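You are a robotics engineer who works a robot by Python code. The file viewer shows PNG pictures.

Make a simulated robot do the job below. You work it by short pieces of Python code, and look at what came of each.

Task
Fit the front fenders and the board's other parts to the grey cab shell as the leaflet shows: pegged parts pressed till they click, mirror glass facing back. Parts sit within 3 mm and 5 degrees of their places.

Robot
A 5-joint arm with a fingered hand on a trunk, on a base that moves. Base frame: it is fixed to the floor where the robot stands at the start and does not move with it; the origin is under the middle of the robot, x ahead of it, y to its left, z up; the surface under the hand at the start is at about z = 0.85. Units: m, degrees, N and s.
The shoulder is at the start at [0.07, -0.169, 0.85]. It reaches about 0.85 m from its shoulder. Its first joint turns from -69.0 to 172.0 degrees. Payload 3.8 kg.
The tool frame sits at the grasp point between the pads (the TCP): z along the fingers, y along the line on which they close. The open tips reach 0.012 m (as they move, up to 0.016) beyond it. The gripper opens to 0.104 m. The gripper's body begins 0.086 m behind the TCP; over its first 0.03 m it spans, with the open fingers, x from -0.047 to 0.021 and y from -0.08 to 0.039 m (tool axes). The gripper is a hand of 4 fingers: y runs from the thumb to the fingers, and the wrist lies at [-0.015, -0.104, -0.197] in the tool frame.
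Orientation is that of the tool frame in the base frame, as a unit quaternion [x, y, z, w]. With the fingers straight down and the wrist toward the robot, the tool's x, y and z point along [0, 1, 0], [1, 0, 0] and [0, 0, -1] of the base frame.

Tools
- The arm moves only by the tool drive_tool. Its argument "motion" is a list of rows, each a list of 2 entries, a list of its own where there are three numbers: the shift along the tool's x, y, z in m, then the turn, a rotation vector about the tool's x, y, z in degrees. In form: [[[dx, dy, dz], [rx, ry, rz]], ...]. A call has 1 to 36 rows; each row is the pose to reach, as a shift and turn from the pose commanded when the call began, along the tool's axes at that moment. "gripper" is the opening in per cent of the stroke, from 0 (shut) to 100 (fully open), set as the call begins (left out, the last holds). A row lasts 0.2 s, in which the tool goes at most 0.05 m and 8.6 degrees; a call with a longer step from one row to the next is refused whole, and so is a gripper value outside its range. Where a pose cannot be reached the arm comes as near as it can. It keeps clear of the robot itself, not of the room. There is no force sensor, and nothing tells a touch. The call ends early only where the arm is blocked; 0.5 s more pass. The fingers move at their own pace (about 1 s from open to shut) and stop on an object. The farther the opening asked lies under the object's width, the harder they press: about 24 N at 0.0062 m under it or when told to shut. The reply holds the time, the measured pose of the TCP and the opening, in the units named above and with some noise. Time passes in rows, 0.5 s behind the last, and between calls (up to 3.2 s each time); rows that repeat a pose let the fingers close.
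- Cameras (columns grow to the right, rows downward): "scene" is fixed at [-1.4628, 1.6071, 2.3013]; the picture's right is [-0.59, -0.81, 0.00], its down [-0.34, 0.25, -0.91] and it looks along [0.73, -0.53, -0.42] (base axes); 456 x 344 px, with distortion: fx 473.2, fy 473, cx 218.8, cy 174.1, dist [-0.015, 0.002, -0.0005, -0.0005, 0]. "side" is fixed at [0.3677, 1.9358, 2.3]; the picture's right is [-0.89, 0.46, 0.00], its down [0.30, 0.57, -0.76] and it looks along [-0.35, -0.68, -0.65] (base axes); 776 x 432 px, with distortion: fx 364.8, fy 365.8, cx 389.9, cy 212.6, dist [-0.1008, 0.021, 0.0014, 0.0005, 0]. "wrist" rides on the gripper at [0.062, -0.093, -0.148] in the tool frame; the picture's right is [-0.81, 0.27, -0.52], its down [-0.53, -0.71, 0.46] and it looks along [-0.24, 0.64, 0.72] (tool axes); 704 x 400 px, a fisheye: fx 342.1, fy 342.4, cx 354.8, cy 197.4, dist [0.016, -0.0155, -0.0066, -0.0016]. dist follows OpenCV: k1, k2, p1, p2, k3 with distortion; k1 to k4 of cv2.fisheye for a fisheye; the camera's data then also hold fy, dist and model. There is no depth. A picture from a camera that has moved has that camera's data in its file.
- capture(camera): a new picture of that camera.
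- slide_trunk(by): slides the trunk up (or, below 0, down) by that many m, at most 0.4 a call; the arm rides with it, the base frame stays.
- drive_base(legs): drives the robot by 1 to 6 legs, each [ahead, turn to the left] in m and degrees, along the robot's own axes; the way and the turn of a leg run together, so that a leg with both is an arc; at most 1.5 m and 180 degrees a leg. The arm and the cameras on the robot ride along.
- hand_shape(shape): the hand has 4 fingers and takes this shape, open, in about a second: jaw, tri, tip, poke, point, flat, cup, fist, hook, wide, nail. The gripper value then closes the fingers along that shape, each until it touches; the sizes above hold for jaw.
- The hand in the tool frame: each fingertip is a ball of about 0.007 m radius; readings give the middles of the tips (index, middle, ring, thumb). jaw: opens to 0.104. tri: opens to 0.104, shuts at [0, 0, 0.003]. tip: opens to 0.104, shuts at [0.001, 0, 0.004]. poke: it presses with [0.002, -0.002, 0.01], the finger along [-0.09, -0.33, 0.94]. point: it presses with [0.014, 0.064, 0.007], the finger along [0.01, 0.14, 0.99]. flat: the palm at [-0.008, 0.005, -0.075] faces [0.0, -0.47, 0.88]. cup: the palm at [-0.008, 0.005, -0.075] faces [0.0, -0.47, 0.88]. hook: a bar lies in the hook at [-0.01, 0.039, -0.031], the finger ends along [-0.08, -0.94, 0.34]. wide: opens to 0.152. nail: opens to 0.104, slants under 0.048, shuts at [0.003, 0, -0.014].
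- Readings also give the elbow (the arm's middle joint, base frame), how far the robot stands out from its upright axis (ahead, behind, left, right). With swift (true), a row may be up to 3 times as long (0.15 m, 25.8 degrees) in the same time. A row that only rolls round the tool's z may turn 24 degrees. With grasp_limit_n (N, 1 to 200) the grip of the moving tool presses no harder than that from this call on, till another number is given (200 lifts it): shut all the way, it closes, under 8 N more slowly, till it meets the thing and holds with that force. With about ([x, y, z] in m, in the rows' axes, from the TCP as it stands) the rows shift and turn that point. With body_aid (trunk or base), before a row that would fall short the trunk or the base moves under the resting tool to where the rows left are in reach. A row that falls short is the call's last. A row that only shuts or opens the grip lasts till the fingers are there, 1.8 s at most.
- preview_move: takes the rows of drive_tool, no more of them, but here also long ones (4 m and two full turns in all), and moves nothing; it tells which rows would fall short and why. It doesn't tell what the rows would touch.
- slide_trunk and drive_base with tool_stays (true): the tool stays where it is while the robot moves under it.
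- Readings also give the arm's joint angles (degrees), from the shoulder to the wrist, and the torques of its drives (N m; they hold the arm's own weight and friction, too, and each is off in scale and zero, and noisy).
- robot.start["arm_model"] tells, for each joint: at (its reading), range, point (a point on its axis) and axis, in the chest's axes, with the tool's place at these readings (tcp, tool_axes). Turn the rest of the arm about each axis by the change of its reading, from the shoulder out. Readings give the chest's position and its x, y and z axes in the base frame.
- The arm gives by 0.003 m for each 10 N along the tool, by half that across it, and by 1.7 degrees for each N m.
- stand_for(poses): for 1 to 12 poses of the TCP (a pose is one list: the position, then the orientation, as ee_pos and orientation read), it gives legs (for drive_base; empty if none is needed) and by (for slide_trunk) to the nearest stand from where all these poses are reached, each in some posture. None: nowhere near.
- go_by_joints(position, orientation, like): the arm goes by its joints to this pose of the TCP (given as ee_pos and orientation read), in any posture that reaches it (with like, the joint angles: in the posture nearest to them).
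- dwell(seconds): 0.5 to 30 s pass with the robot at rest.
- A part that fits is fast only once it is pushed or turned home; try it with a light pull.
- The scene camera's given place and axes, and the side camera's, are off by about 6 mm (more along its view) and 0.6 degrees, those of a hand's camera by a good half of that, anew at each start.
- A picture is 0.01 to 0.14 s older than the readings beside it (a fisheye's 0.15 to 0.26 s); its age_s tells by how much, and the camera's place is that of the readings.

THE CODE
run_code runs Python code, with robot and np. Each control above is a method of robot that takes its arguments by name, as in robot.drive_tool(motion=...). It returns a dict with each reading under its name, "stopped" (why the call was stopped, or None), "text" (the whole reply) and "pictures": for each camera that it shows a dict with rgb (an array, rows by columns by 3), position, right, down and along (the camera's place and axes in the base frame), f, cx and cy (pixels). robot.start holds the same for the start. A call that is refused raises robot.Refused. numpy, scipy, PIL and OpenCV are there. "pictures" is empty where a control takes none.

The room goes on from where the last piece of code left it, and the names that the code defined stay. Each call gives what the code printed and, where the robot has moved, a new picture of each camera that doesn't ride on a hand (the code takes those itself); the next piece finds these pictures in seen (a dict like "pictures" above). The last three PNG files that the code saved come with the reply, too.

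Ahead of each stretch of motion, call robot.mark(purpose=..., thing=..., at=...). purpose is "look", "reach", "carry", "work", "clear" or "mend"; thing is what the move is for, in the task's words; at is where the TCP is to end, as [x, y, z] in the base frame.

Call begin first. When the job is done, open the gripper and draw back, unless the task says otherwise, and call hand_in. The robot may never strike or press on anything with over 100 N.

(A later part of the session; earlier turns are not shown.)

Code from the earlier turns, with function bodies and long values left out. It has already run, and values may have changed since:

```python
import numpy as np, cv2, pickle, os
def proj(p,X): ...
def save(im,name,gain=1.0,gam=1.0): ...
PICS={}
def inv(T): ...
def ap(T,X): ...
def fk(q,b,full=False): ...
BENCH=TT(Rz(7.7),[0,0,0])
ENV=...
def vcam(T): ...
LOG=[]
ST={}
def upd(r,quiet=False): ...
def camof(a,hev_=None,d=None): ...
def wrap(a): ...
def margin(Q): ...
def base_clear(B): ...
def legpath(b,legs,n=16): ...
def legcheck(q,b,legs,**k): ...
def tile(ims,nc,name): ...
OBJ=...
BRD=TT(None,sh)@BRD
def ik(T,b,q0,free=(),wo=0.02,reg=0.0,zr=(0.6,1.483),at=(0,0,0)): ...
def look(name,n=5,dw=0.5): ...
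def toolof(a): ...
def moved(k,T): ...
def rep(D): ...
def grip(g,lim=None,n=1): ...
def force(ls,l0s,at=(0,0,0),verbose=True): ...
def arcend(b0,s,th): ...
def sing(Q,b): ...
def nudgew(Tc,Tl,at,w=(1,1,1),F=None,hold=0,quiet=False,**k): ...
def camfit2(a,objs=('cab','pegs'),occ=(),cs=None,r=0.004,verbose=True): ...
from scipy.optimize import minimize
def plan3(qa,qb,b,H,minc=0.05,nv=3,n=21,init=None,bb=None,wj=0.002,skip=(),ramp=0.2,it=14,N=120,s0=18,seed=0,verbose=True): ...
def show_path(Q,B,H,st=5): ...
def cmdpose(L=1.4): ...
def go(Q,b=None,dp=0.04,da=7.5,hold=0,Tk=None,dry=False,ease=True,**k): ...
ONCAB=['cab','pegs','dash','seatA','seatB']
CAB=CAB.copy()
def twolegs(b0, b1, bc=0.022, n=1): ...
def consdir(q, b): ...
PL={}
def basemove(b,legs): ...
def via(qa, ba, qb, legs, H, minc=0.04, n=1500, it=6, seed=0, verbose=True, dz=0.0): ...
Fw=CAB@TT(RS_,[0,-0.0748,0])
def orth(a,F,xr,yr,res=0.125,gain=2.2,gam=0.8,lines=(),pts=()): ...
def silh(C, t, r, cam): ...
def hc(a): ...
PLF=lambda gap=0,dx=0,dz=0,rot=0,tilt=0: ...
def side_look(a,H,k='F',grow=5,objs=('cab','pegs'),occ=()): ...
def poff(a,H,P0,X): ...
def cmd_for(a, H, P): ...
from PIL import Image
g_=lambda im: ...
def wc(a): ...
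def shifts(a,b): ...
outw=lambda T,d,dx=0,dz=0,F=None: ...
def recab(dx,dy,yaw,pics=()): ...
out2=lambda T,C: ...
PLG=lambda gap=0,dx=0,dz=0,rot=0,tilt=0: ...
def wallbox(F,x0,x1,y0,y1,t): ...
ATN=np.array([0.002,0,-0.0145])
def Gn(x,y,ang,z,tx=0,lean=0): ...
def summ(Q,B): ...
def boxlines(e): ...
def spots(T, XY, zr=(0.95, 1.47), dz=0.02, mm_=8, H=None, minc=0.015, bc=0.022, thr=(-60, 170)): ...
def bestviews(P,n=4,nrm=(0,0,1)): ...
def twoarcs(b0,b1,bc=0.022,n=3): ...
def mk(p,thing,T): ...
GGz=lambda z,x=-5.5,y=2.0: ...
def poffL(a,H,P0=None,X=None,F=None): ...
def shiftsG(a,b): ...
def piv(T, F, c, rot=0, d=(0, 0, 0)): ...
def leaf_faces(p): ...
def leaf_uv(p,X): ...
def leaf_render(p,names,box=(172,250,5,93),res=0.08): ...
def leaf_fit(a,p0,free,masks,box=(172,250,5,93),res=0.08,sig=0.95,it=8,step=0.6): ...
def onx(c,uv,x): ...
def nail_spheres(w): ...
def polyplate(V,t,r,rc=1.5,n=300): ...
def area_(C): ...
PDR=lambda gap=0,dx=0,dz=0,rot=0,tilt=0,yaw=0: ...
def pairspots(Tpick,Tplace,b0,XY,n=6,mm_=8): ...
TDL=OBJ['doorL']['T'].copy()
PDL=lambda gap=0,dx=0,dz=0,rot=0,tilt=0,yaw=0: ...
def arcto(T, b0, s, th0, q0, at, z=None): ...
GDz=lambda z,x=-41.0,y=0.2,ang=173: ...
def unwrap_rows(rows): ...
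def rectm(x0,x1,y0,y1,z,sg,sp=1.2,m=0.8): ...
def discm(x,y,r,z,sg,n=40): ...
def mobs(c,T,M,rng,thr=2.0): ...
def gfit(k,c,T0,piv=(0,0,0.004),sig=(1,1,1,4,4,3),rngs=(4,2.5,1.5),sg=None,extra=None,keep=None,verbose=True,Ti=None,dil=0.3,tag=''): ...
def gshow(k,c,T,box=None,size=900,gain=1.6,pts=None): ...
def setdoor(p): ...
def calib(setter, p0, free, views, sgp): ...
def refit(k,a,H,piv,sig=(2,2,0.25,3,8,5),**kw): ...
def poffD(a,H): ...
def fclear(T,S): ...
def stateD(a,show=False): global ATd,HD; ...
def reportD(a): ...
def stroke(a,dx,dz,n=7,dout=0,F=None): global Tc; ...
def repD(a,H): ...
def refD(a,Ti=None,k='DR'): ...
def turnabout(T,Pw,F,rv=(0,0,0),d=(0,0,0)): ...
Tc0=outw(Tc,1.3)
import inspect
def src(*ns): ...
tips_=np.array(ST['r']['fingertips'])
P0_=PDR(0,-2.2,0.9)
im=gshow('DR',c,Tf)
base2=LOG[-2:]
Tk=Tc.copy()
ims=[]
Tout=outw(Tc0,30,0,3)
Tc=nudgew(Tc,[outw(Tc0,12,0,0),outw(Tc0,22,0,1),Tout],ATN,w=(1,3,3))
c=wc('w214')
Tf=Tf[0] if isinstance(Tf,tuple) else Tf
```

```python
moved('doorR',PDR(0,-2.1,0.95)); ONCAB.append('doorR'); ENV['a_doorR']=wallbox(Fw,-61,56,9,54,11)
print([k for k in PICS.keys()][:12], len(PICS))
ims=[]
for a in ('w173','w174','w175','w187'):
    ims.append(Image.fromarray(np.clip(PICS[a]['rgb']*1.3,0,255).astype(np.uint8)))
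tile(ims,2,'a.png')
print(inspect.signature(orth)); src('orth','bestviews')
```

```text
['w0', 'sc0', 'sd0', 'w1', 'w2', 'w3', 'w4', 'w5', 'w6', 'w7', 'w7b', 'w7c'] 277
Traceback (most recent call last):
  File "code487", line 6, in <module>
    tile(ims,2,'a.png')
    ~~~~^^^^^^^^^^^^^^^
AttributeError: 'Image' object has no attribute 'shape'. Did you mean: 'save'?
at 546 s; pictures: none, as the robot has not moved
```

```python
ims=[np.clip(PICS[a]['rgb']*1.3,0,255).astype(np.uint8) for a in ('w173','w174','w175','w187')]
tile(ims,2,'a.png')
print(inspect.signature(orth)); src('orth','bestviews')
print(bestviews(ap(BRD,[0.2,0.2,0]),8))
```

```text
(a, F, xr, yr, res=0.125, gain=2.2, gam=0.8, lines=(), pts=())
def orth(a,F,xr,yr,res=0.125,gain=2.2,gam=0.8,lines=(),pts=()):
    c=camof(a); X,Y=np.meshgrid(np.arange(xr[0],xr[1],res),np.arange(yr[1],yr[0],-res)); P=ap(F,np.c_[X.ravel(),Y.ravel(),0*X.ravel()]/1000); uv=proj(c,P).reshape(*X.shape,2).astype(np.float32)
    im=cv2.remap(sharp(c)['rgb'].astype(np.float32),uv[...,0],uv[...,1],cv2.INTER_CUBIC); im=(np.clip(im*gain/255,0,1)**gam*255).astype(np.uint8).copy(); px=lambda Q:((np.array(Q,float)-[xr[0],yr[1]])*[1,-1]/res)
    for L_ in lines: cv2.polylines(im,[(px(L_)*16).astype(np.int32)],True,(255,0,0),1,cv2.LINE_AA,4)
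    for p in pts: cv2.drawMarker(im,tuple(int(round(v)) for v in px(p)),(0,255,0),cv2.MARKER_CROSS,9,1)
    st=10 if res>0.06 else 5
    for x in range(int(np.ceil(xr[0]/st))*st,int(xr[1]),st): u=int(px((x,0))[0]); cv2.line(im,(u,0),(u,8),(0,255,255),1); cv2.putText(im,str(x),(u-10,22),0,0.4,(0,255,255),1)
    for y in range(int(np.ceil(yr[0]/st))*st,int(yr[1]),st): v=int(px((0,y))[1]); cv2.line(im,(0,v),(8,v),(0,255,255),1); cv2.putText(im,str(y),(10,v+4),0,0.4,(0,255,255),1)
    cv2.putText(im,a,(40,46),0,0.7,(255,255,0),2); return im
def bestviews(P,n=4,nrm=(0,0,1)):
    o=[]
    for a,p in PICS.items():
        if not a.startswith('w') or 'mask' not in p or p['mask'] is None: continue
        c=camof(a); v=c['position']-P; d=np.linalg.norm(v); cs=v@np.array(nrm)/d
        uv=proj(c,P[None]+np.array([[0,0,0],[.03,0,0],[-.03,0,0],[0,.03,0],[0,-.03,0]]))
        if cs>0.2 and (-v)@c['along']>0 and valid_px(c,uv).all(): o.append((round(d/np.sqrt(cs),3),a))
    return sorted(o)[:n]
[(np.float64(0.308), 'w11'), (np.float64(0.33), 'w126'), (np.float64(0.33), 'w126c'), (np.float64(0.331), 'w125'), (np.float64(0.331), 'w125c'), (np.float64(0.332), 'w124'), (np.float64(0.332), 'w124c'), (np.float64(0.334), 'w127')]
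at 546 s; pictures: a.png
```

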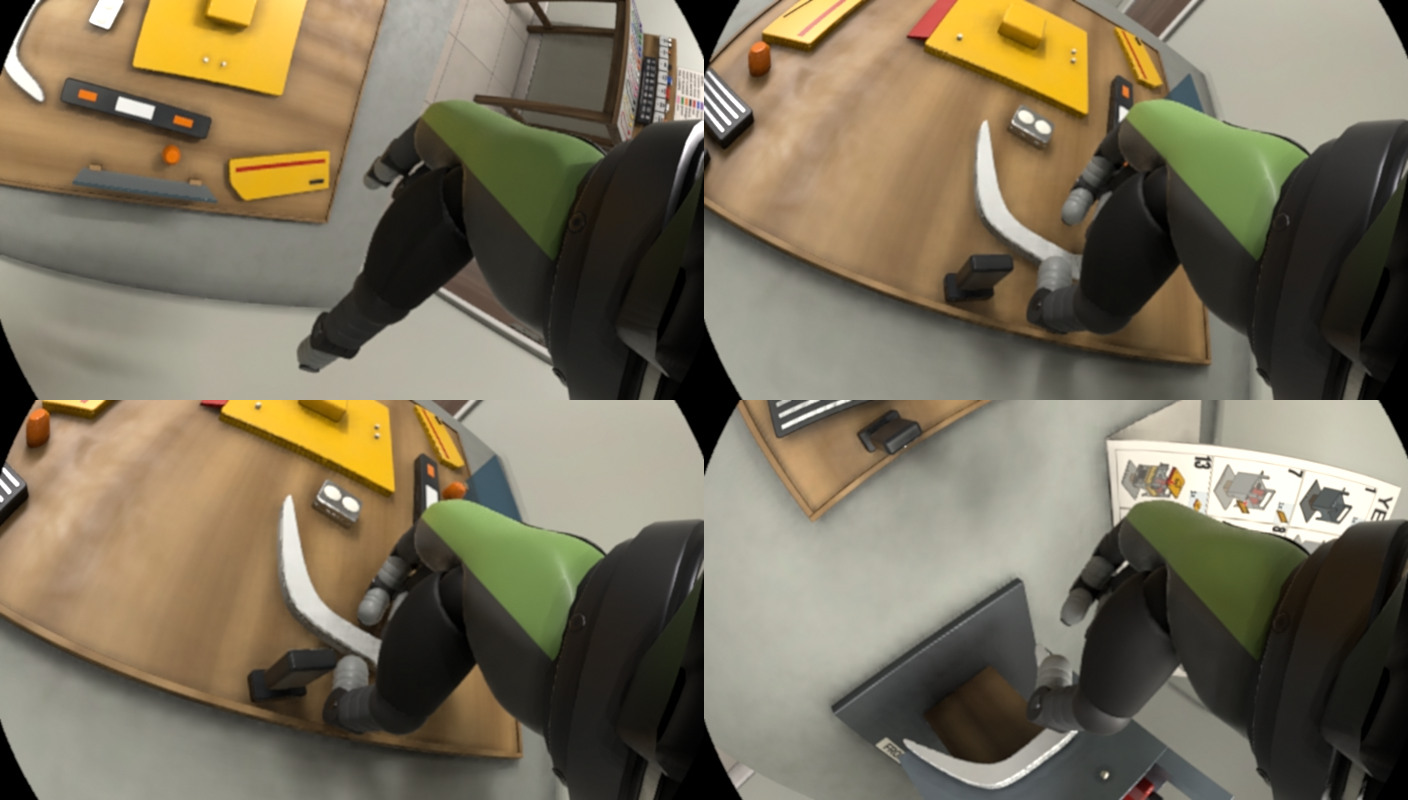

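```python
print(robot.start['arm_model'])
p=PICS['w173']; print({k:(np.round(v,3) if isinstance(v,np.ndarray) and v.size<20 else None) for k,v in p.items() if k not in('rgb','mask')})
print(np.round(toolof('w173'),3)); print(np.round(BRD,3)); print(np.round(TDL,3)); print(np.round(CAB,4))
ims=[orth('w11',BRD,(-20,430),(-20,440),res=0.5,gain=1.3,gam=0.9), orth('w126',BRD,(-20,430),(-20,440),res=0.5,gain=1.3,gam=0.9)]
tile(ims,2,'a.png')
```

```text
{'at': [128.11, -1.45, 0.0, 24.06, 0.0, -115.17, 1.45], 'range': [[-66.0, 170.0], [-23.0, 147.0], [0.0, 0.0], [2.0, 144.0], [0.0, 0.0], [-115.0, 115.0], [-172.0, 172.0]], 'point': [[0.07, -0.1003, 0.0001], [0.07, -0.1695, 0.0001], [0.1501, -0.1669, 0.0629], [0.3187, -0.1608, 0.2329], [0.3873, -0.1584, 0.2992], [0.4772, -0.1539, 0.4697], [0.5103, -0.154, 0.4257]], 'axis': [[0.0, -1.0, 0.0001], [0.6172, -0.0001, -0.7868], [0.0, 0.0, 0.0], [0.02, -0.9997, 0.0158], [0.0, 0.0, 0.0], [0.02, -0.9997, 0.0158], [0.6018, -0.0006, -0.7986]], 'slides': [False, False, False, False, False, False, False], 'tcp': [0.5817, -0.1391, 0.2724], 'tool_axes': [[0.0003, 1.0, -0.0005], [1.0, -0.0003, 0.0], [0.0, -0.0005, -1.0]]}
{'position': array([0.939, 0.221, 1.191]), 'right': array([-0.449,  0.696,  0.561]), 'down': array([0.894, 0.357, 0.272]), 'along': array([-0.011,  0.623, -0.782]), 'f': None, 'cx': None, 'cy': None, 'fy': None, 'dist': array([ 0.016, -0.016, -0.007, -0.002]), 'model': None, 'age_s': None, 'sd': array([0., 0., 0.]), 'r': None, 'tips': array([[-0.   ,  0.058,  0.002],
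       [-0.009, -0.004, -0.047],
       [-0.025, -0.007, -0.056],
       [ 0.   , -0.06 ,  0.002]]), 'shape': None, 'scene': None}
[[-0.11  -0.768  0.631  0.967]
 [-0.906  0.339  0.254  0.346]
 [-0.409 -0.544 -0.733  1.059]
 [ 0.     0.     0.     1.   ]]
[[ 0.967 -0.254  0.     0.684]
 [ 0.254  0.967  0.    -0.058]
 [ 0.     0.     1.     0.857]
 [ 0.     0.     0.     1.   ]]
[[ 0.501  0.866  0.     0.951]
 [-0.866  0.501  0.     0.387]
 [ 0.     0.     1.     0.856]
 [ 0.     0.     0.     1.   ]]
[[ 0.9971 -0.0758  0.      0.7294]
 [ 0.0758  0.9971  0.     -0.274 ]
 [ 0.      0.      1.      0.9754]
 [ 0.      0.      0.      1.    ]]
at 546 s; pictures: a.png
```

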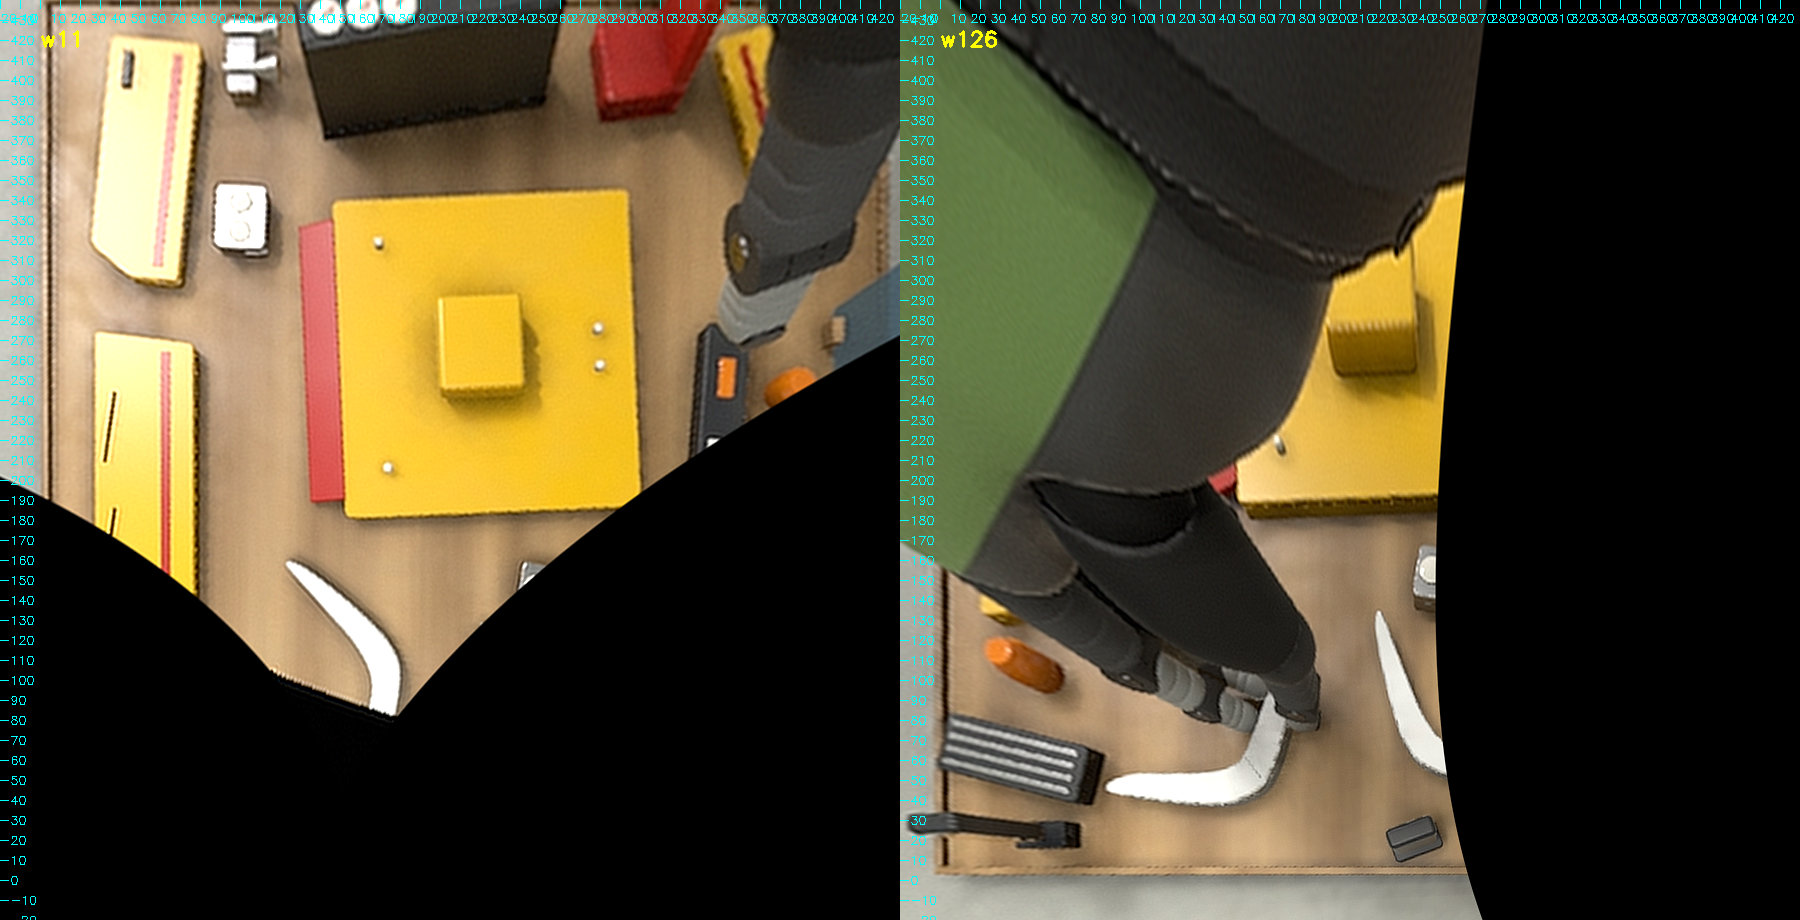

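```python
import time
t_=time.time()
gx,gy=np.meshgrid(np.arange(0.0,0.9,0.03),np.arange(0.2,1.25,0.03)); XY=np.c_[gx.ravel(),gy.ravel()]
XY=XY[base_clear(np.c_[XY,np.zeros(len(XY)),np.ones(len(XY))])>-0.05]; print(len(XY))
RES={}
for lean in (0,-10,10,-20,20):
    T_=TDL@Gn(41,0,187,8.0,0,lean); R_=spots(T_,XY,mm_=8); RES[lean]=R_
    print('lean',lean,len(R_),'tool z',T_[:3,2].round(2),round(time.time()-t_))
    if len(R_):
        d_=np.linalg.norm(R_[:,5:7]-[0.2,0.0],axis=1)+np.abs(R_[:,7]-30)/300
        for i in np.argsort(d_)[:3]: print('   ',R_[i,:5].round(0),R_[i,5:9].round(2),margin(R_[i:i+1,:5]).round(0))
for k in ('bench','wall','rwall','shelf','leaf'): print(k,ENV[k])
```

```text
598
lean 0 306 tool z [ 0.  0. -1.] 3
    [  49.   52.   23. -106.  121.] [ 0.36  0.8  27.9   1.21] [9.]
    [  44.   44.   26. -103.  125.] [ 0.39  0.8  22.04  1.27] [12.]
    [  46.   48.   27. -106.  120.] [ 0.39  0.83 22.41  1.23] [9.]
lean -10 0 tool z [-0.1   0.14 -0.98] 5
lean 10 610 tool z [ 0.1  -0.14 -0.98] 7
    [  43.   49.   30. -104.  132.] [ 0.33  0.77 29.96  1.23] [11.]
    [ 43.  50.  24. -99. 133.] [ 0.33  0.77 31.6   1.25] [12.]
    [  48.   60.   21. -103.  128.] [ 0.3   0.77 38.39  1.17] [9.]
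lean -20 0 tool z [-0.21  0.27 -0.94] 10
lean 20 1007 tool z [ 0.21 -0.27 -0.94] 12
    [  42.   58.   29. -103.  138.] [ 0.27  0.74 40.7   1.17] [12.]
    [  47.   70.   24. -107.  134.] [ 0.24  0.71 50.82  1.09] [8.]
    [  33.   47.   41. -103.  143.] [ 0.33  0.77 29.56  1.25] [12.]
bench (array([[ 0.991,  0.134,  0.   , -0.83 ],
       [-0.134,  0.991,  0.   ,  0.26 ],
       [ 0.   ,  0.   ,  1.   , -0.425],
       [ 0.   ,  0.   ,  0.   ,  1.   ]]), array([0.34 , 0.72 , 0.425]))
wall (array([[ 0.991,  0.134,  0.   , -1.26 ],
       [-0.134,  0.991,  0.   ,  0.   ],
       [ 0.   ,  0.   ,  1.   , -1.2  ],
       [ 0.   ,  0.   ,  0.   ,  1.   ]]), array([0.1, 3. , 1.2]))
rwall (array([[ 0.991,  0.134,  0.   , -0.   ],
       [-0.134,  0.991,  0.   ,  1.09 ],
       [ 0.   ,  0.   ,  1.   , -1.2  ],
       [ 0.   ,  0.   ,  0.   ,  1.   ]]), array([3. , 0.1, 1.2]))
shelf (array([[ 0.991,  0.134,  0.   , -1.03 ],
       [-0.134,  0.991,  0.   ,  0.28 ],
       [ 0.   ,  0.   ,  1.   , -1.65 ],
       [ 0.   ,  0.   ,  0.   ,  1.   ]]), array([0.135, 0.73 , 0.19 ]))
leaf (array([[ 0.1822, -0.9833,  0.    , -0.4392],
       [ 0.4856,  0.09  ,  0.8695, -1.3384],
       [-0.855 , -0.1585,  0.4939,  0.4021],
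       [ 0.    ,  0.    ,  0.    ,  1.    ]]), array([0.21 , 0.155, 0.034]))
at 546 s; pictures: none, as the robot has not moved
```

```python
R_=RES[0]; m_=margin(R_[:,:5]); b0=ST['b'].copy()
sel=R_[(m_>13)]
cost=np.linalg.norm(sel[:,5:7]-b0[:2],axis=1)/0.25+np.abs(sel[:,8]-1.35)/0.2+np.abs(sel[:,7]-45)/60
for i in np.argsort(cost)[:14]:
    r_=sel[i]; print(r_[:5].round(0),r_[5:9].round(2),margin(r_[None,:5]).round(0),'bc',base_clear(r_[None,5:9]).round(3),'cons',np.round(consdir(r_[:5],r_[5:9]),2))
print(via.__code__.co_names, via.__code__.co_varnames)
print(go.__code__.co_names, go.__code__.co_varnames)
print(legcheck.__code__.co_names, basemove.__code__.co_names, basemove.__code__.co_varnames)
```

```text
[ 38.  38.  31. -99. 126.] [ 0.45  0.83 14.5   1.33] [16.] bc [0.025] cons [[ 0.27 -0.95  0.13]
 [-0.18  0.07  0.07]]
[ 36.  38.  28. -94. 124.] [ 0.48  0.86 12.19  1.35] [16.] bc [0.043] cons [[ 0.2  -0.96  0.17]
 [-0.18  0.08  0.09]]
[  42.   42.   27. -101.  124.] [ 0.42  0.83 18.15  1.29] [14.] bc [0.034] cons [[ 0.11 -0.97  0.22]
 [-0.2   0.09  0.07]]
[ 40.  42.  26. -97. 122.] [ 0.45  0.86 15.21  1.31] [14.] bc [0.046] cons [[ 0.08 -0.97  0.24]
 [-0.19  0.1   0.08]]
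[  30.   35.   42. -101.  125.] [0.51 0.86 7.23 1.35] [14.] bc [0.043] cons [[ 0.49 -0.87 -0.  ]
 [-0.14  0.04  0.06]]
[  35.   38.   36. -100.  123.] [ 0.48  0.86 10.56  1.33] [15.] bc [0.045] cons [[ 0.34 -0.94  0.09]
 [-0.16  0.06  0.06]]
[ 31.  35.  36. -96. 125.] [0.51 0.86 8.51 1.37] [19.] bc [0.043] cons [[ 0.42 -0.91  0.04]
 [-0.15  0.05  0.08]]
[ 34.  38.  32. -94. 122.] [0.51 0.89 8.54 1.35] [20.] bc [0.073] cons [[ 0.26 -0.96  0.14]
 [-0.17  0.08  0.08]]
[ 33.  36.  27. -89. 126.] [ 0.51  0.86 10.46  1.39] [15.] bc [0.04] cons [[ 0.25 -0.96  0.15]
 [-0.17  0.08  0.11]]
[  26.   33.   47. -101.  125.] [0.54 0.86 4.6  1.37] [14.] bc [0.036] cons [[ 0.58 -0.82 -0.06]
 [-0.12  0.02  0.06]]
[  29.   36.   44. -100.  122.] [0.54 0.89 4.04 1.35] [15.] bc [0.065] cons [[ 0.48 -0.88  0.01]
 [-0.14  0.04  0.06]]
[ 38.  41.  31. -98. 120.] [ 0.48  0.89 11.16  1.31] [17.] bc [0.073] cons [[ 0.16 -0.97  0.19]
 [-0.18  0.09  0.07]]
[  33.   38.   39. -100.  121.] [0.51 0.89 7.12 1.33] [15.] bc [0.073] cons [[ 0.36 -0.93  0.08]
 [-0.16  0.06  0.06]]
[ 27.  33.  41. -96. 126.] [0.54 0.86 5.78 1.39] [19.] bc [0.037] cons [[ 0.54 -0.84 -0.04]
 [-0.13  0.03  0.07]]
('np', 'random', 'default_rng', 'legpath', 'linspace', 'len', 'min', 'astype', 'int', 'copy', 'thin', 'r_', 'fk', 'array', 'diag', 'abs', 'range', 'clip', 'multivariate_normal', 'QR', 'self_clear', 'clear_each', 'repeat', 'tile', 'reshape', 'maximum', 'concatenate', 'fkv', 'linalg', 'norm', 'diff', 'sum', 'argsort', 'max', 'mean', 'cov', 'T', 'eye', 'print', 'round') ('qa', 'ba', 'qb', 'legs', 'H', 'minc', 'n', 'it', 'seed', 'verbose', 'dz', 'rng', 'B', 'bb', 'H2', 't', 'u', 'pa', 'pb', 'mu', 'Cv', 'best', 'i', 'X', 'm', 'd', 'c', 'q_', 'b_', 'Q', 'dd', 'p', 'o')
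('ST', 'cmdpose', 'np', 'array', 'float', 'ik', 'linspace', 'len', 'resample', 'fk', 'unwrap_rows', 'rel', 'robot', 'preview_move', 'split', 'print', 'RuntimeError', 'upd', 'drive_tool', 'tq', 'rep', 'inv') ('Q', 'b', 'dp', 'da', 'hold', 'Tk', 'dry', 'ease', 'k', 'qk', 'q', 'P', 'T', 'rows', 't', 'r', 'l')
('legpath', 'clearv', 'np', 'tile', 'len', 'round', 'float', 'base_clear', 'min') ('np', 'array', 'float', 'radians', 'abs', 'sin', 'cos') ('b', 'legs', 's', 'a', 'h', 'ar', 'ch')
at 546 s; pictures: none, as the robot has not moved
```

```python
TG=lambda z,x=41.0,y=0.0,ang=187: TDL@Gn(x,y,ang,z)
b1=np.array([0.48,0.87,11.0,1.335]); q1,b1,d,a=ik(TG(8),b1,[35,38,33,-97,123],free=[2],at=ATN)[:4]; print(q1.round(1),b1.round(3),d,a)
print(twoarcs(b0,b1,n=4)); print(twolegs(b0,b1))
# three-leg search
best=[]
for T1 in np.arange(20,100,4.0):
  for s1 in (0,0.05,0.1,0.15,0.2,-0.05):
    bA=np.r_[arcend(b0,np.array([s1]),np.array([T1]))[0],b0[3]]
    for c,legs,m in twoarcs(bA,b1,n=1) if False else []: pass
print(base_clear(np.array([[0.177,-0.085,17,1.3],[0.15,0.3,90,1.3],[0.2,0.7,45,1.3]])))
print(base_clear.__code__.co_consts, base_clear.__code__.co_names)
```

```text
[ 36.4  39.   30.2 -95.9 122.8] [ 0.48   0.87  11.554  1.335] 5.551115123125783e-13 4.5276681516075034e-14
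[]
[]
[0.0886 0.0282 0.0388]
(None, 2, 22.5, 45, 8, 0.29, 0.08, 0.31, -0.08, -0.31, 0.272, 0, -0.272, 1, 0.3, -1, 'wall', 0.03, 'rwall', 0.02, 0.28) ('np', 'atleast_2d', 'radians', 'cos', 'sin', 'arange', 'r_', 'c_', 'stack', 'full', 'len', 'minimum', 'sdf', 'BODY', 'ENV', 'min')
at 546 s; pictures: none, as the robot has not moved
```

```python
def threelegs(b0,b1,bc=0.035,n=3,N=6000,seed=0,smax=1.0):
    rng=np.random.default_rng(seed); out=[]; c0=min(bc,base_clear(np.array([b0]))[0]-0.003,base_clear(np.array([b1]))[0]-0.003)
    s1=rng.uniform(-0.35,0.35,N)*(rng.random(N)<0.75); T1=rng.uniform(-130,130,N); T2=rng.uniform(-90,90,N)*(rng.random(N)<0.6); T3=wrap(b1[2]-b0[2]-T1-T2)
    def ch(h,T): r=np.radians(T); return np.sinc(r/2/np.pi)[:,None]*np.c_[np.cos(np.radians(h+T/2)),np.sin(np.radians(h+T/2))]
    M1=ch(b0[2]+0*T1,T1); M2=ch(b0[2]+T1,T2); M3=ch(b0[2]+T1+T2,T3); rhs=np.array(b1[:2])-b0[:2]-M1*s1[:,None]; A=np.stack([M2,M3],2); ok=np.abs(np.linalg.det(A))>0.05
    S=np.full((N,2),9.0); S[ok]=np.linalg.solve(A[ok],rhs[ok][...,None])[...,0]
    c=(np.abs(s1)+np.abs(S).sum(1))/0.25+(np.abs(T1)+np.abs(T2)+np.abs(T3))/45+0.5*((s1*S[:,0]<0).astype(int)+(S[:,0]*S[:,1]<0))
    for i in np.argsort(c)[:1500]:
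        if np.abs(S[i]).max()>smax: continue
        legs=[[round(float(s1[i]),3),round(float(T1[i]),1)],[round(float(S[i,0]),3),round(float(T2[i]),1)],[round(float(S[i,1]),3),round(float(T3[i]),1)]]
        m=base_clear(legpath(b0,legs)).min()
        if m>c0: out.append((round(float(c[i]),2),legs,round(float(m),3)))
        if len(out)>=n: break
    return out
for bc in (0.03,0.045): print(threelegs(b0,b1,bc=bc,N=60000))
print(base_clear(np.array([b1])))
```

```text
[]
[]
[0.0532]
at 546 s; pictures: none, as the robot has not moved
```

```python
for y in np.arange(1.0,-0.21,-0.1):
    print('%.1f'%y,' '.join('%5.0f'%(1000*base_clear(np.array([[x,y,th,1.3]]))[0]) for x,th in [(0.0,90),(0.05,90),(0.1,90),(0.15,90),(0.2,90),(0.2,45),(0.3,45),(0.4,20),(0.5,10)]))
print([1000*base_clear(np.array([[0.177,-0.085,th,1.3]]))[0].round(3) for th in range(0,130,10)])
print(ap(BENCH,[0.49,0.46,0]))
```

```text
1.0   410   376   345   316   285   252   226   188   181
0.9   341   303   268   236   206   168   127    93    82
0.8   275   239   200   162   127   113    28    23   -11
0.7   203   166   137   101    59    39   -14   -76  -110
0.6   164   115    66    26     6     5   -79  -155  -182
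0.5   172   122    72    23   -27    -7  -107  -207  -282
0.4   164   114    64    15   -23     3   -96  -195  -294
0.3   177   127    78    28   -21    16   -83  -187  -281
0.2   190   141    91    42    -8    30   -69  -174  -267
0.1   204   154   105    55     5    43   -56  -160  -254
0.0   217   168   118    68    19    56   -43  -147  -240
-0.1   230   181   131    82    32    70   -29  -133  -227
-0.2   244   194   145    95    46    83   -16  -120  -214
[np.float64(91.0), np.float64(91.0), np.float64(86.0), np.float64(81.0), np.float64(85.0), np.float64(91.0), np.float64(77.0), np.float64(59.0), np.float64(51.0), np.float64(53.0), np.float64(58.0), np.float64(51.0), np.float64(54.0)]
[0.4239 0.5215 0.    ]
at 546 s; pictures: none, as the robot has not moved
```

```python
def nlegs(b0,b1,init,bc=0.04,verbose=True):
    init=np.array(init,float); n=len(init)
    def un(x): L=x.reshape(n,2)*[1,50]; return L
    def endp(x):
        b_=np.array(b0,float)
        for s,T in un(x): b_=np.r_[arcend(b_,np.array([s]),np.array([T]))[0],b_[3]]
        return np.r_[b_[:2]-b1[:2],(b_[2]-b1[2])/60]
    c0=min(bc,base_clear(np.array([b0]))[0]-0.002,base_clear(np.array([b1]))[0]-0.002)
    r=minimize(lambda x:(np.sqrt(un(x)[:,0]**2+1e-4).sum()/0.25+np.sqrt(un(x)[:,1]**2+4).sum()/45),(init/[1,50]).ravel(),method='SLSQP',constraints=[dict(type='eq',fun=endp),dict(type='ineq',fun=lambda x:10*(base_clear(legpath(b0,un(x).tolist()))-c0))],options=dict(maxiter=80))
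    L=[[round(float(s),3),round(float(T),1)] for s,T in un(r.x)]
    if verbose: print(L,'cost %.1f'%r.fun,'clear',base_clear(legpath(b0,L)).min().round(3),'end',endp(r.x).round(4))
    return L
legs=nlegs(b0,b1,[[0,84],[0.62,0],[0.55,-88],[0.05,0]],bc=0.045)
print(legpath(b0,legs)[-1])
Hn=nail_spheres(0.05); 
qa=ST['q'].copy(); qpre=ik(TG(110),b1,q1,at=ATN)[0]; print(qpre.round(1),ik(TG(110),b1,q1,at=ATN)[2:])
r_=via(qa,b0,qpre,legs,Hn,minc=0.05,dz=b1[3]-b0[3]); print(r_)
```

```text
[[0.001, 78.7], [0.598, -0.2], [0.027, -22.1], [0.517, -62.2]] cost 8.3 clear 0.045 end [ 0. -0.  0.]
[ 0.4798  0.8706 11.5605  1.2749]
[  45.    44.    33.1 -115.   114.2] (np.float64(0.883292680119691), np.float64(10.792278600704607))
via cost 1.57 [ -2.  77.  90. -91.  96.] clear 0.050 tcp [ 0.772 -0.671  1.103] [1.012 0.227 1.163]
(array([ -1.9923,  77.4742,  90.2291, -91.0571,  95.7888]), array([ 0.4798,  0.8706, 11.5605,  1.335 ]))
at 546 s; pictures: none, as the robot has not moved
```

```python
legs=nlegs(b0,b1,[[0,80],[0.6,0],[0.55,-85]],bc=0.04)
legs=[[0,78.7],[0.598,0],[0.027,-22.3],[0.517,-62.2]]; print(legpath(b0,legs)[-1],base_clear(legpath(b0,legs)).min())
legs2=nlegs(b0,b1,[[0,82],[0.55,0],[0.62,-88]],bc=0.035)
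bh=np.r_[b0[:3],1.44]
r_=via(qa,bh,q1,legs,Hn,minc=0.08,dz=0,n=2500); qv=r_[0]
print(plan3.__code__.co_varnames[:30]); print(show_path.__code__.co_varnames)
```

```text
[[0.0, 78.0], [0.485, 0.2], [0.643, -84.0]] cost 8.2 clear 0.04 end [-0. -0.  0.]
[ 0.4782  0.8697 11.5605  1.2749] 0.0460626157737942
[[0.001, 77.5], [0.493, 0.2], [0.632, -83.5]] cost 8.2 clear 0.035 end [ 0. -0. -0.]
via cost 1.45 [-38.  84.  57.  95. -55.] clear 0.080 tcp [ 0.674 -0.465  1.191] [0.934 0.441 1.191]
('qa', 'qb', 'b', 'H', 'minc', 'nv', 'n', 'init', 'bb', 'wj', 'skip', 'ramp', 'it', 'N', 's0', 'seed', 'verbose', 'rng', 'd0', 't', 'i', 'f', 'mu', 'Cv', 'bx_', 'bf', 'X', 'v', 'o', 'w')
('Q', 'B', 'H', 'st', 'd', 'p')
at 546 s; pictures: none, as the robot has not moved
```

```python
legs=nlegs(b0,b1,[[0,82],[0.55,0],[0.62,-88]],bc=0.052)
Q=np.linspace(qa,qv,21); show_path(Q,np.tile(b0,(21,1)),Hn,st=2)
Bz=np.c_[np.tile(b0[:3],(6,1)),np.linspace(b0[3],1.44,6)]; show_path(np.tile(qv,(6,1)),Bz,Hn,st=1)
B_=legpath(bh,legs); show_path(np.tile(qv,(len(B_),1)),B_,Hn,st=5)
Q=np.linspace(qv,q1,21); show_path(Q,np.tile(np.r_[b1[:3],1.44],(21,1)),Hn,st=2)
```

```text
[[-0.317, 74.2], [0.591, -0.8], [0.841, -79.2]] cost 10.5 clear 0.051 end [-0.  0.  0.]
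[[ -56.     109.      68.      74.    -135.       0.689   -0.376    1.01     0.005]
 [ -54.     106.      67.      76.    -127.       0.692   -0.386    1.017    0.018]
 [ -52.     104.      66.      78.    -119.       0.695   -0.396    1.023    0.031]
 [ -51.     101.      65.      81.    -111.       0.696   -0.407    1.028    0.04 ]
 [ -49.      99.      64.      83.    -103.       0.697   -0.418    1.031    0.047]
 [ -47.      96.      62.      85.     -95.       0.695   -0.428    1.033    0.052]
 [ -45.      94.      61.      87.     -87.       0.693   -0.437    1.034    0.056]
 [ -43.      91.      60.      89.     -79.       0.69    -0.446    1.034    0.06 ]
 [ -42.      89.      59.      91.     -71.       0.686   -0.454    1.032    0.064]
 [ -40.      86.      58.      93.     -63.       0.68    -0.46     1.029    0.069]
 [ -38.      84.      57.      95.     -55.       0.674   -0.465    1.026    0.061]]
len 0.10 {'c_floor': 0.0324, 'c_front': 0.0337, 'c_sideR': 0.031, 'c_fpR': 0.0304, 'c_brkR': 0.0054, 'dash': 0.0493, 'a_F1': 0.0248, 'a_F1a': 0.0239, 'a_doorR': 0.0216} self 0.180 margin 10
[[-38.     84.     57.     95.    -55.      0.674  -0.465   1.026   0.061]
 [-38.     84.     57.     95.    -55.      0.674  -0.465   1.059   0.069]
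 [-38.     84.     57.     95.    -55.      0.674  -0.465   1.092   0.077]
 [-38.     84.     57.     95.    -55.      0.674  -0.465   1.125   0.094]
 [-38.     84.     57.     95.    -55.      0.674  -0.465   1.158   0.108]
 [-38.     84.     57.     95.    -55.      0.674  -0.465   1.191   0.125]]
len 0.17 {} self 0.188 margin 20
[[-38.     84.     57.     95.    -55.      0.674  -0.465   1.191   0.125]
 [-38.     84.     57.     95.    -55.      0.696  -0.275   1.191   0.074]
 [-38.     84.     57.     95.    -55.      0.637  -0.092   1.191   0.06 ]
 [-38.     84.     57.     95.    -55.      0.507   0.049   1.191   0.157]
 [-38.     84.     57.     95.    -55.      0.504   0.244   1.191   0.2  ]
 [-38.     84.     57.     95.    -55.      0.501   0.438   1.191   0.2  ]
 [-38.     84.     57.     95.    -55.      0.5     0.633   1.191   0.2  ]
 [-38.     84.     57.     95.    -55.      0.67    0.641   1.191   0.18 ]
 [-38.     84.     57.     95.    -55.      0.826   0.572   1.191   0.152]
 [-38.     84.     57.     95.    -55.      0.936   0.441   1.191   0.137]]
len 1.68 {'c_rpL': 0.0596, 'c_rpR': 0.0578} self 0.188 margin 20
[[-38.     84.     57.     95.    -55.      0.936   0.441   1.191   0.137]
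 [-30.     79.     54.     76.    -37.      0.997   0.383   1.16    0.123]
 [-23.     75.     51.     57.    -19.      1.037   0.313   1.137   0.09 ]
 [-16.     70.     49.     38.     -2.      1.053   0.245   1.114   0.064]
 [ -8.     66.     46.     19.     16.      1.05    0.192   1.085   0.054]
 [ -1.     61.     43.     -0.     34.      1.036   0.163   1.051   0.061]
 [  7.     57.     41.    -19.     52.      1.018   0.159   1.014   0.085]
 [ 14.     52.     38.    -39.     69.      1.001   0.18    0.98    0.065]
 [ 22.     48.     35.    -58.     87.      0.988   0.222   0.955   0.043]
 [ 29.     43.     33.    -77.    105.      0.978   0.282   0.944   0.035]
 [ 36.     39.     30.    -96.    123.      0.97    0.353   0.955   0.02 ]]
len 0.63 {'wall': 0.0197, 'wind': 0.0352} self 0.126 margin 18
at 546 s; pictures: none, as the robot has not moved
```

```python
mk('reach','left door',TG(8))
Tc=go(np.linspace(qa,qv,21),b0,Tk=Tc)
upd(robot.slide_trunk(by=round(1.44-ST['b'][3],3)))
upd(robot.drive_base(legs=[[0,80.5],[0.56,0]]))
bA=ST['b'].copy(); print(base_clear(bA[None]))
legs=nlegs(bA,b1,[[0.05,-10],[0.55,-75]],bc=0.035)
legs3=nlegs(bA,b1,[[0.05,0],[0.3,-45],[0.3,-40]],bc=0.042)
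```

```text
rows 13 t 548.8 None q [-37.8  83.5  56.6  95.1 -54.8] w 0.0499 tq [ 3.22 13.46  0.78  0.86  0.06] err [-1.58  0.28 -0.11] []
t 551.2 stop None tcp [0.6734, -0.4653, 1.1884] q [-37.8  83.6  56.6  95.3 -54.8] b [ 0.1763 -0.0853 17.3622  1.4379] w 0.0499 tq [ 3.72 14.05  1.27  0.91  0.1 ]
t 557.8 stop None tcp [0.5446, 0.9098, 1.1892] q [-37.8  83.6  56.5  95.3 -54.8] b [ 0.0918  0.4788 98.3432  1.438 ] w 0.0499 tq [ 2.81 13.56  0.88  0.83  0.1 ]
[0.069]
[[0.023, -22.7], [0.563, -64.1]] cost 4.3 clear 0.047 end [ 0. -0.  0.]
[[0.023, -24.5], [0.278, -29.0], [0.284, -33.3]] cost 4.3 clear 0.042 end [-0.  0.  0.]
at 558 s; pictures: scene, side
```

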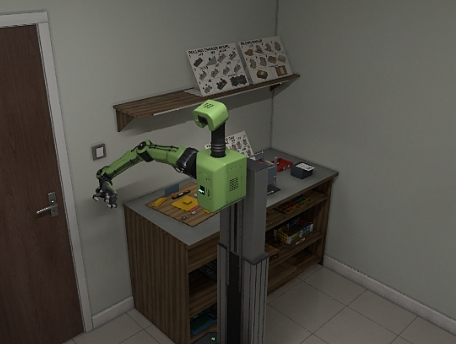

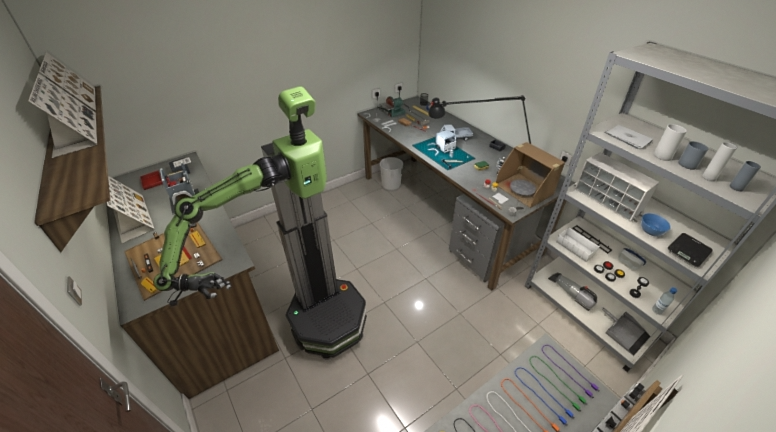

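```python
legs=[[0.023,-22.7],[0.563,-64.1]]
B_=legpath(bA,legs); show_path(np.tile(ST['q'],(len(B_),1)),B_,Hn,st=6)
upd(robot.drive_base(legs=legs))
bB=ST['b'].copy(); print(base_clear(bB[None]))
q1,b1,d,a=ik(TG(8),bB,q1,free=[3],at=ATN)[:4]; print(q1.round(1),b1.round(3),d,a)
```

```text
[[-38.     84.     56.     95.    -55.      0.545   0.91    1.189   0.2  ]
 [-38.     84.     56.     95.    -55.      0.607   0.843   1.189   0.162]
 [-38.     84.     56.     95.    -55.      0.658   0.766   1.189   0.145]
 [-38.     84.     56.     95.    -55.      0.753   0.694   1.189   0.136]
 [-38.     84.     56.     95.    -55.      0.873   0.589   1.189   0.128]
 [-38.     84.     56.     95.    -55.      0.936   0.441   1.189   0.138]]
len 0.63 {} self 0.188 margin 20
t 562.6 stop None tcp [0.9366, 0.4354, 1.1903] q [-37.7  83.6  56.5  95.4 -54.8] b [ 0.4829  0.8668 11.1976  1.4397] w 0.0499 tq [ 3.14 13.62  0.66  0.79  0.05]
    cut short : leg 2
[0.05]
[ 35.7  38.3  31.  -95.9 123.3] [ 0.483  0.867 11.198  1.34 ] 1.76050883433813e-11 2.2735951805473785e-12
at 563 s; pictures: scene, side
```

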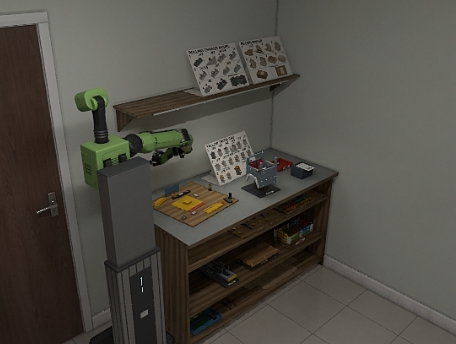

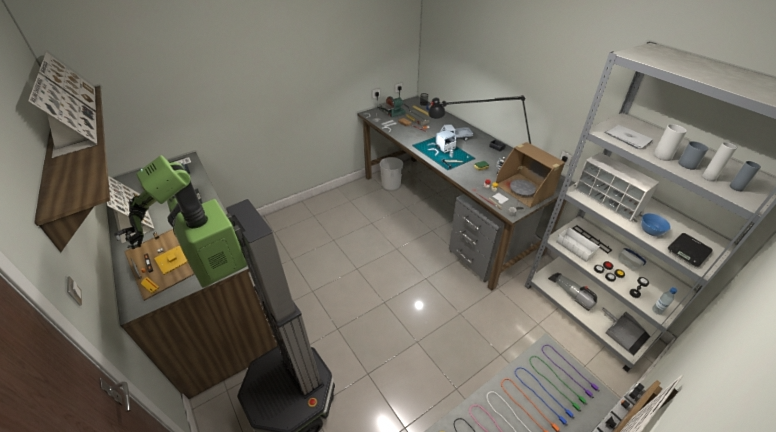

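```python
print(ST['r']['text'])
bH=ST['b'].copy(); Q=np.linspace(ST['q'],q1,21); show_path(Q,np.tile(bH,(21,1)),Hn,st=2)
ims=[]
for i in (10,13,16,18,20):
    T_=fk(Q[i],bH); c_=vcam(T_); print(i,c_['position'].round(3),c_['along'].round(2), proj(c_,np.array([ap(TDL,[0,0,0]),ap(BRD,[0.397,0.22,0.03]),ap(BRD,[0.107,0.402,0.0]),ap(BRD,[0.253,0.145,0.0])])).round(0).tolist())
```

```text
t: 562.6
ee_pos: [0.9366, 0.4354, 1.1903]
orientation: [-0.36, 0.602, 0.114, 0.704]
gripper_width: 0.0499
shape: nail
fingertips: [[0.0013, 0.0316, -0.0113], [-0.0079, -0.0038, -0.0486], [-0.0252, -0.007, -0.0552], [0.0005, -0.0334, -0.0144]]
joint angles: [-37.7, 83.6, 0.0, 56.5, 0.0, 95.4, -54.8]
joint torques: [3.14, 13.62, -0.39, 0.66, -0.07, 0.79, 0.05]
elbow: [0.6485, 0.3842, 1.3901]
trunk travel left (down, up): [-0.891, 0.049]
robot x, y, heading: [0.4791, 0.8672, 11.4]
stands out: [0.379, 0.272, 0.309, 0.741]
chest position: [0.4829, 0.8668, 1.4397]
chest axes: [[0.981, 0.1942, -0.0005], [-0.1942, 0.981, 0.0005], [0.0005, -0.0004, 1.0]]
cut short: leg 2
[[-38.     84.     56.     95.    -55.      0.937   0.436   1.192   0.137]
 [-30.     79.     54.     76.    -37.      0.997   0.377   1.16    0.123]
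 [-23.     75.     51.     57.    -19.      1.036   0.307   1.136   0.091]
 [-16.     70.     49.     38.     -1.      1.052   0.241   1.111   0.065]
 [ -8.     65.     46.     19.     16.      1.049   0.189   1.082   0.055]
 [ -1.     61.     44.     -0.     34.      1.035   0.161   1.047   0.062]
 [  6.     56.     41.    -19.     52.      1.017   0.158   1.009   0.086]
 [ 14.     52.     39.    -39.     70.      1.001   0.179   0.975   0.061]
 [ 21.     47.     36.    -58.     88.      0.988   0.222   0.949   0.038]
 [ 28.     43.     34.    -77.    105.      0.978   0.282   0.939   0.03 ]
 [ 36.     38.     31.    -96.    123.      0.97    0.353   0.949   0.02 ]]
len 0.63 {'wall': 0.0197, 'wind': 0.0297} self 0.125 margin 19
10 [0.921 0.3   1.087] [ 0.75 -0.64 -0.16] [[-135.0, 191.0], [35.0, 263.0], [-142.0, 646.0], [117.0, 498.0]]
13 [0.988 0.322 1.087] [ 0.26 -0.87 -0.42] [[31.0, 519.0], [142.0, 373.0], [336.0, 704.0], [328.0, 453.0]]
16 [1.045 0.328 1.088] [-0.23 -0.71 -0.66] [[289.0, 539.0], [262.0, 331.0], [537.0, 500.0], [407.0, 281.0]]
18 [1.068 0.338 1.089] [-0.48 -0.47 -0.74] [[359.0, 432.0], [265.0, 249.0], [545.0, 336.0], [368.0, 163.0]]
20 [1.081 0.359 1.096] [-0.66 -0.19 -0.72] [[331.0, 326.0], [196.0, 181.0], [472.0, 204.0], [268.0, 83.0]]
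at 563 s; pictures: none, as the robot has not moved
```

```python
qa=ST['q'].copy()
r_=plan3(qa,q1,bH,Hn,minc=0.06,nv=2,n=25)
Q=r_ if isinstance(r_,np.ndarray) else r_[0]; print(type(r_),np.shape(Q))
show_path(Q,np.tile(bH,(len(Q),1)),Hn,st=2)
for i in (14,16,18,20,22,24):
    T_=fk(Q[i],bH); c_=vcam(T_); print(i,c_['position'].round(3),c_['along'].round(2), proj(c_,np.array([ap(TDL,[0,0,0]),ap(BRD,[0.397,0.22,0.03]),ap(BRD,[0.107,0.402,0.0]),ap(BRD,[0.253,0.145,0.0])])).round(0).tolist())
```

```text
plan cost 1.06 len 0.37 (direct 0.26) minclear 0.020 mid 0.068 margin 19 self 0.125
<class 'numpy.ndarray'> (41, 5)
[[-38.     84.     56.     95.    -55.      0.937   0.436   1.192   0.137]
 [-38.     84.     57.     89.    -50.      0.953   0.426   1.177   0.135]
 [-38.     84.     59.     81.    -43.      0.969   0.419   1.156   0.137]
 [-38.     83.     62.     72.    -36.      0.983   0.412   1.132   0.129]
 [-38.     82.     65.     61.    -27.      0.994   0.405   1.106   0.123]
 [-38.     80.     69.     50.    -17.      1.001   0.399   1.08    0.117]
 [-38.     78.     73.     38.     -6.      1.004   0.392   1.055   0.103]
 [-37.     76.     77.     25.      5.      1.004   0.386   1.034   0.093]
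 [-36.     74.     81.     12.     17.      1.001   0.381   1.016   0.089]
 [-34.     71.     84.     -1.     28.      0.996   0.374   1.003   0.084]
 [-32.     68.     87.    -14.     40.      0.99    0.367   0.993   0.079]
 [-29.     65.     89.    -26.     52.      0.984   0.359   0.988   0.08 ]
 [-26.     62.     90.    -38.     64.      0.978   0.348   0.985   0.084]
 [-22.     59.     89.    -50.     74.      0.973   0.337   0.983   0.08 ]
 [-17.     56.     87.    -61.     85.      0.968   0.324   0.982   0.08 ]
 [-11.     53.     83.    -70.     94.      0.963   0.312   0.98    0.075]
 [ -4.     50.     78.    -79.    103.      0.959   0.304   0.976   0.068]
 [  4.     47.     70.    -86.    110.      0.958   0.3     0.969   0.06 ]
 [ 13.     44.     60.    -91.    116.      0.959   0.306   0.962   0.051]
 [ 24.     41.     47.    -95.    121.      0.963   0.322   0.954   0.035]
 [ 36.     38.     31.    -96.    123.      0.97    0.353   0.949   0.02 ]]
len 0.37 {'wall': 0.0197, 'wind': 0.0508} self 0.125 margin 19
14 [0.831 0.35  1.087] [ 0.87  0.37 -0.32] [[96.0, 184.0], [127.0, 386.0], [-164.0, 0.0], [-4.0, 459.0]]
16 [0.828 0.383 1.08 ] [ 0.92  0.17 -0.35] [[110.0, 225.0], [194.0, 401.0], [-208.0, 197.0], [92.0, 516.0]]
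18 [0.832 0.417 1.076] [ 0.92 -0.05 -0.38] [[128.0, 259.0], [253.0, 393.0], [-160.0, 398.0], [187.0, 535.0]]
20 [0.845 0.446 1.075] [ 0.87 -0.27 -0.41] [[147.0, 287.0], [297.0, 368.0], [-40.0, 543.0], [272.0, 519.0]]
22 [0.865 0.468 1.076] [ 0.77 -0.47 -0.43] [[161.0, 309.0], [323.0, 334.0], [100.0, 614.0], [337.0, 479.0]]
24 [0.891 0.479 1.08 ] [ 0.63 -0.64 -0.45] [[171.0, 331.0], [330.0, 298.0], [228.0, 627.0], [379.0, 429.0]]
at 563 s; pictures: none, as the robot has not moved
```

```python
Tc=cmdpose(); ST['bb']=ST['b'].copy()
Tc=go(Q[:25],bH,Tk=Tc); look('w215')
Tc=go(Q[24:35],bH,Tk=Tc); look('w216')
c=camof('w215'); 
ims=[]
for a in ('w215','w216'):
    c=camof(a); pts=ap(BENCH,np.array([[1.16,y,0.85] for y in np.arange(-0.3,0.47,0.02)]+[[x,0.46,0.85] for x in np.arange(0.5,1.17,0.02)]))
    im=np.clip(c['rgb']*1.3,0,255).astype(np.uint8); im=cv2.resize(im,None,fx=2,fy=2,interpolation=cv2.INTER_CUBIC)
    for u in proj(c,pts): 
        if np.all(np.abs(u)<2000): cv2.circle(im,(int(u[0]*2+1),int(u[1]*2+1)),2,(0,255,0),-1)
    C_=PL['DL'][0]
    for u in proj(c,ap(TDL,np.c_[C_,np.full(len(C_),8)][::6]/1000)): cv2.circle(im,(int(u[0]*2+1),int(u[1]*2+1)),1,(0,255,255),-1)
    ims.append(im)
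tile(ims,1,'a.png')
```

```text
rows 24 t 565.3 None q [-38.   80.7  67.8  53.3 -19.5] w 0.0499 tq [ 3.73 13.83  1.53  0.58  0.02] err [  22.13   28.97 -109.29] ["out of reach, approached as far as the arm can: row 8 (row 8: the arm can't take that pose from this posture; short by 0.012 m and 8.0 degrees)"]
Traceback (most recent call last):
  File "code502", line 3, in <module>
    Tc=go(Q[24:35],bH,Tk=Tc); look('w216')
RuntimeError: would fall short: row 3, 4, 5, 6, 7, 8, 9, 10, 11, 12, 13 (row 3: the arm can't take that pose from this posture; short by 0.005 m and 7.0 degrees; no clear posture reaches the last pose from here; with body_aid the robot looks for a place from which the rows are in reach)
at 566 s; pictures: scene, side
```

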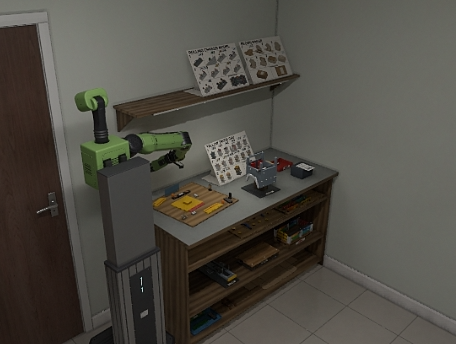

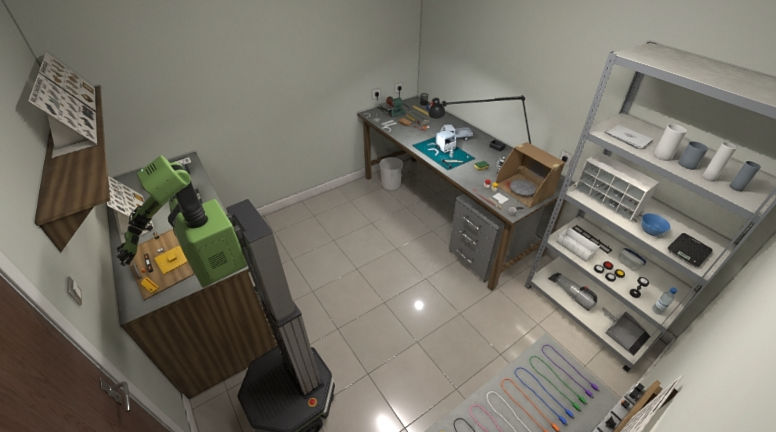

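```python
print(ST['r']['text'])
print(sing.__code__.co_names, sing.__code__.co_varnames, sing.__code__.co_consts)
print(np.round(sing(Q,bH),3))
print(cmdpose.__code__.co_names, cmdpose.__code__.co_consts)
print(np.round(ST['T'],3)); print(np.round(fk(ST['q'],ST['b']),3))
```

```text
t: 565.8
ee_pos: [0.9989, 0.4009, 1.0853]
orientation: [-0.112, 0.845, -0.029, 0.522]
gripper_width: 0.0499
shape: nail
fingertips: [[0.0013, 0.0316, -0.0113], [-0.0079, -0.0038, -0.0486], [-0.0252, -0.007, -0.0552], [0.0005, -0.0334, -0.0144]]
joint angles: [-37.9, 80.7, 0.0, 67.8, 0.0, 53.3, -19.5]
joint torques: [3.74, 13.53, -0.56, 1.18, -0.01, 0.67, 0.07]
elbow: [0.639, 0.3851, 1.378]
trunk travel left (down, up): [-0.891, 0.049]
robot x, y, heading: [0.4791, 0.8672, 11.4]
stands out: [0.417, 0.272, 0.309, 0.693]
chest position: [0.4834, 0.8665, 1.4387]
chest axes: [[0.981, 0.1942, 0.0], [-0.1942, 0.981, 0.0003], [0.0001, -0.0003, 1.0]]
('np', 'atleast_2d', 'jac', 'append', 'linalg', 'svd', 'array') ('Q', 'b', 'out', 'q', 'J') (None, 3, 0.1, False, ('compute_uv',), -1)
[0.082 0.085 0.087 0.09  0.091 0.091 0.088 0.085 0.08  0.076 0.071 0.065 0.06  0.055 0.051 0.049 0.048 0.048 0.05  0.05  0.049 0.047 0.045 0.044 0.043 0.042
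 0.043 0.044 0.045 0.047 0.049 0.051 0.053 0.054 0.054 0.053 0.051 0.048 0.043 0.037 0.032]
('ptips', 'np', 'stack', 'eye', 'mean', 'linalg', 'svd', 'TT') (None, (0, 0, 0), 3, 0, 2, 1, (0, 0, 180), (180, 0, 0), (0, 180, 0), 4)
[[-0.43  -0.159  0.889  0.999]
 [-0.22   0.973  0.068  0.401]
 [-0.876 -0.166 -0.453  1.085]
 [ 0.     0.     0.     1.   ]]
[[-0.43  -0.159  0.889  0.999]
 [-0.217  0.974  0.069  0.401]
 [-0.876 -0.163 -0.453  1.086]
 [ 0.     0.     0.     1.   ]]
at 566 s; pictures: none, as the robot has not moved
```

```python
Tc=cmdpose(); bH=ST['b'].copy(); ST['bb']=bH.copy(); print(rep(inv(ST['T'])@Tc))
qn=ik(Tc,bH,ST['q'])[0]; print(qn.round(1), ik(Tc,bH,ST['q'])[2:])
i0=np.argmin(np.abs(Q-qn).sum(1)); print(i0,Q[i0].round(1))
Q2=np.r_[qn[None],Q[i0+1:]]
for n_ in (25-i0,35-i0):
    try: go(Q2[:n_],bH,Tk=Tc,dry=True); print('ok',n_)
    except Exception as e: print(e)
```

```text
(array([-0.22, -2.4 ,  1.97]), array([-0.03, -0.05, -0.  ]))
[-37.8  80.6  68.   52.3 -19.7] (np.float64(0.034546513615392065), np.float64(0.842108399463083))
10 [-37.9  80.3  68.8  50.  -16.8]
18 every row is in reach
ok 15
30 every row is in reach
ok 25
at 566 s; pictures: scene, side
```

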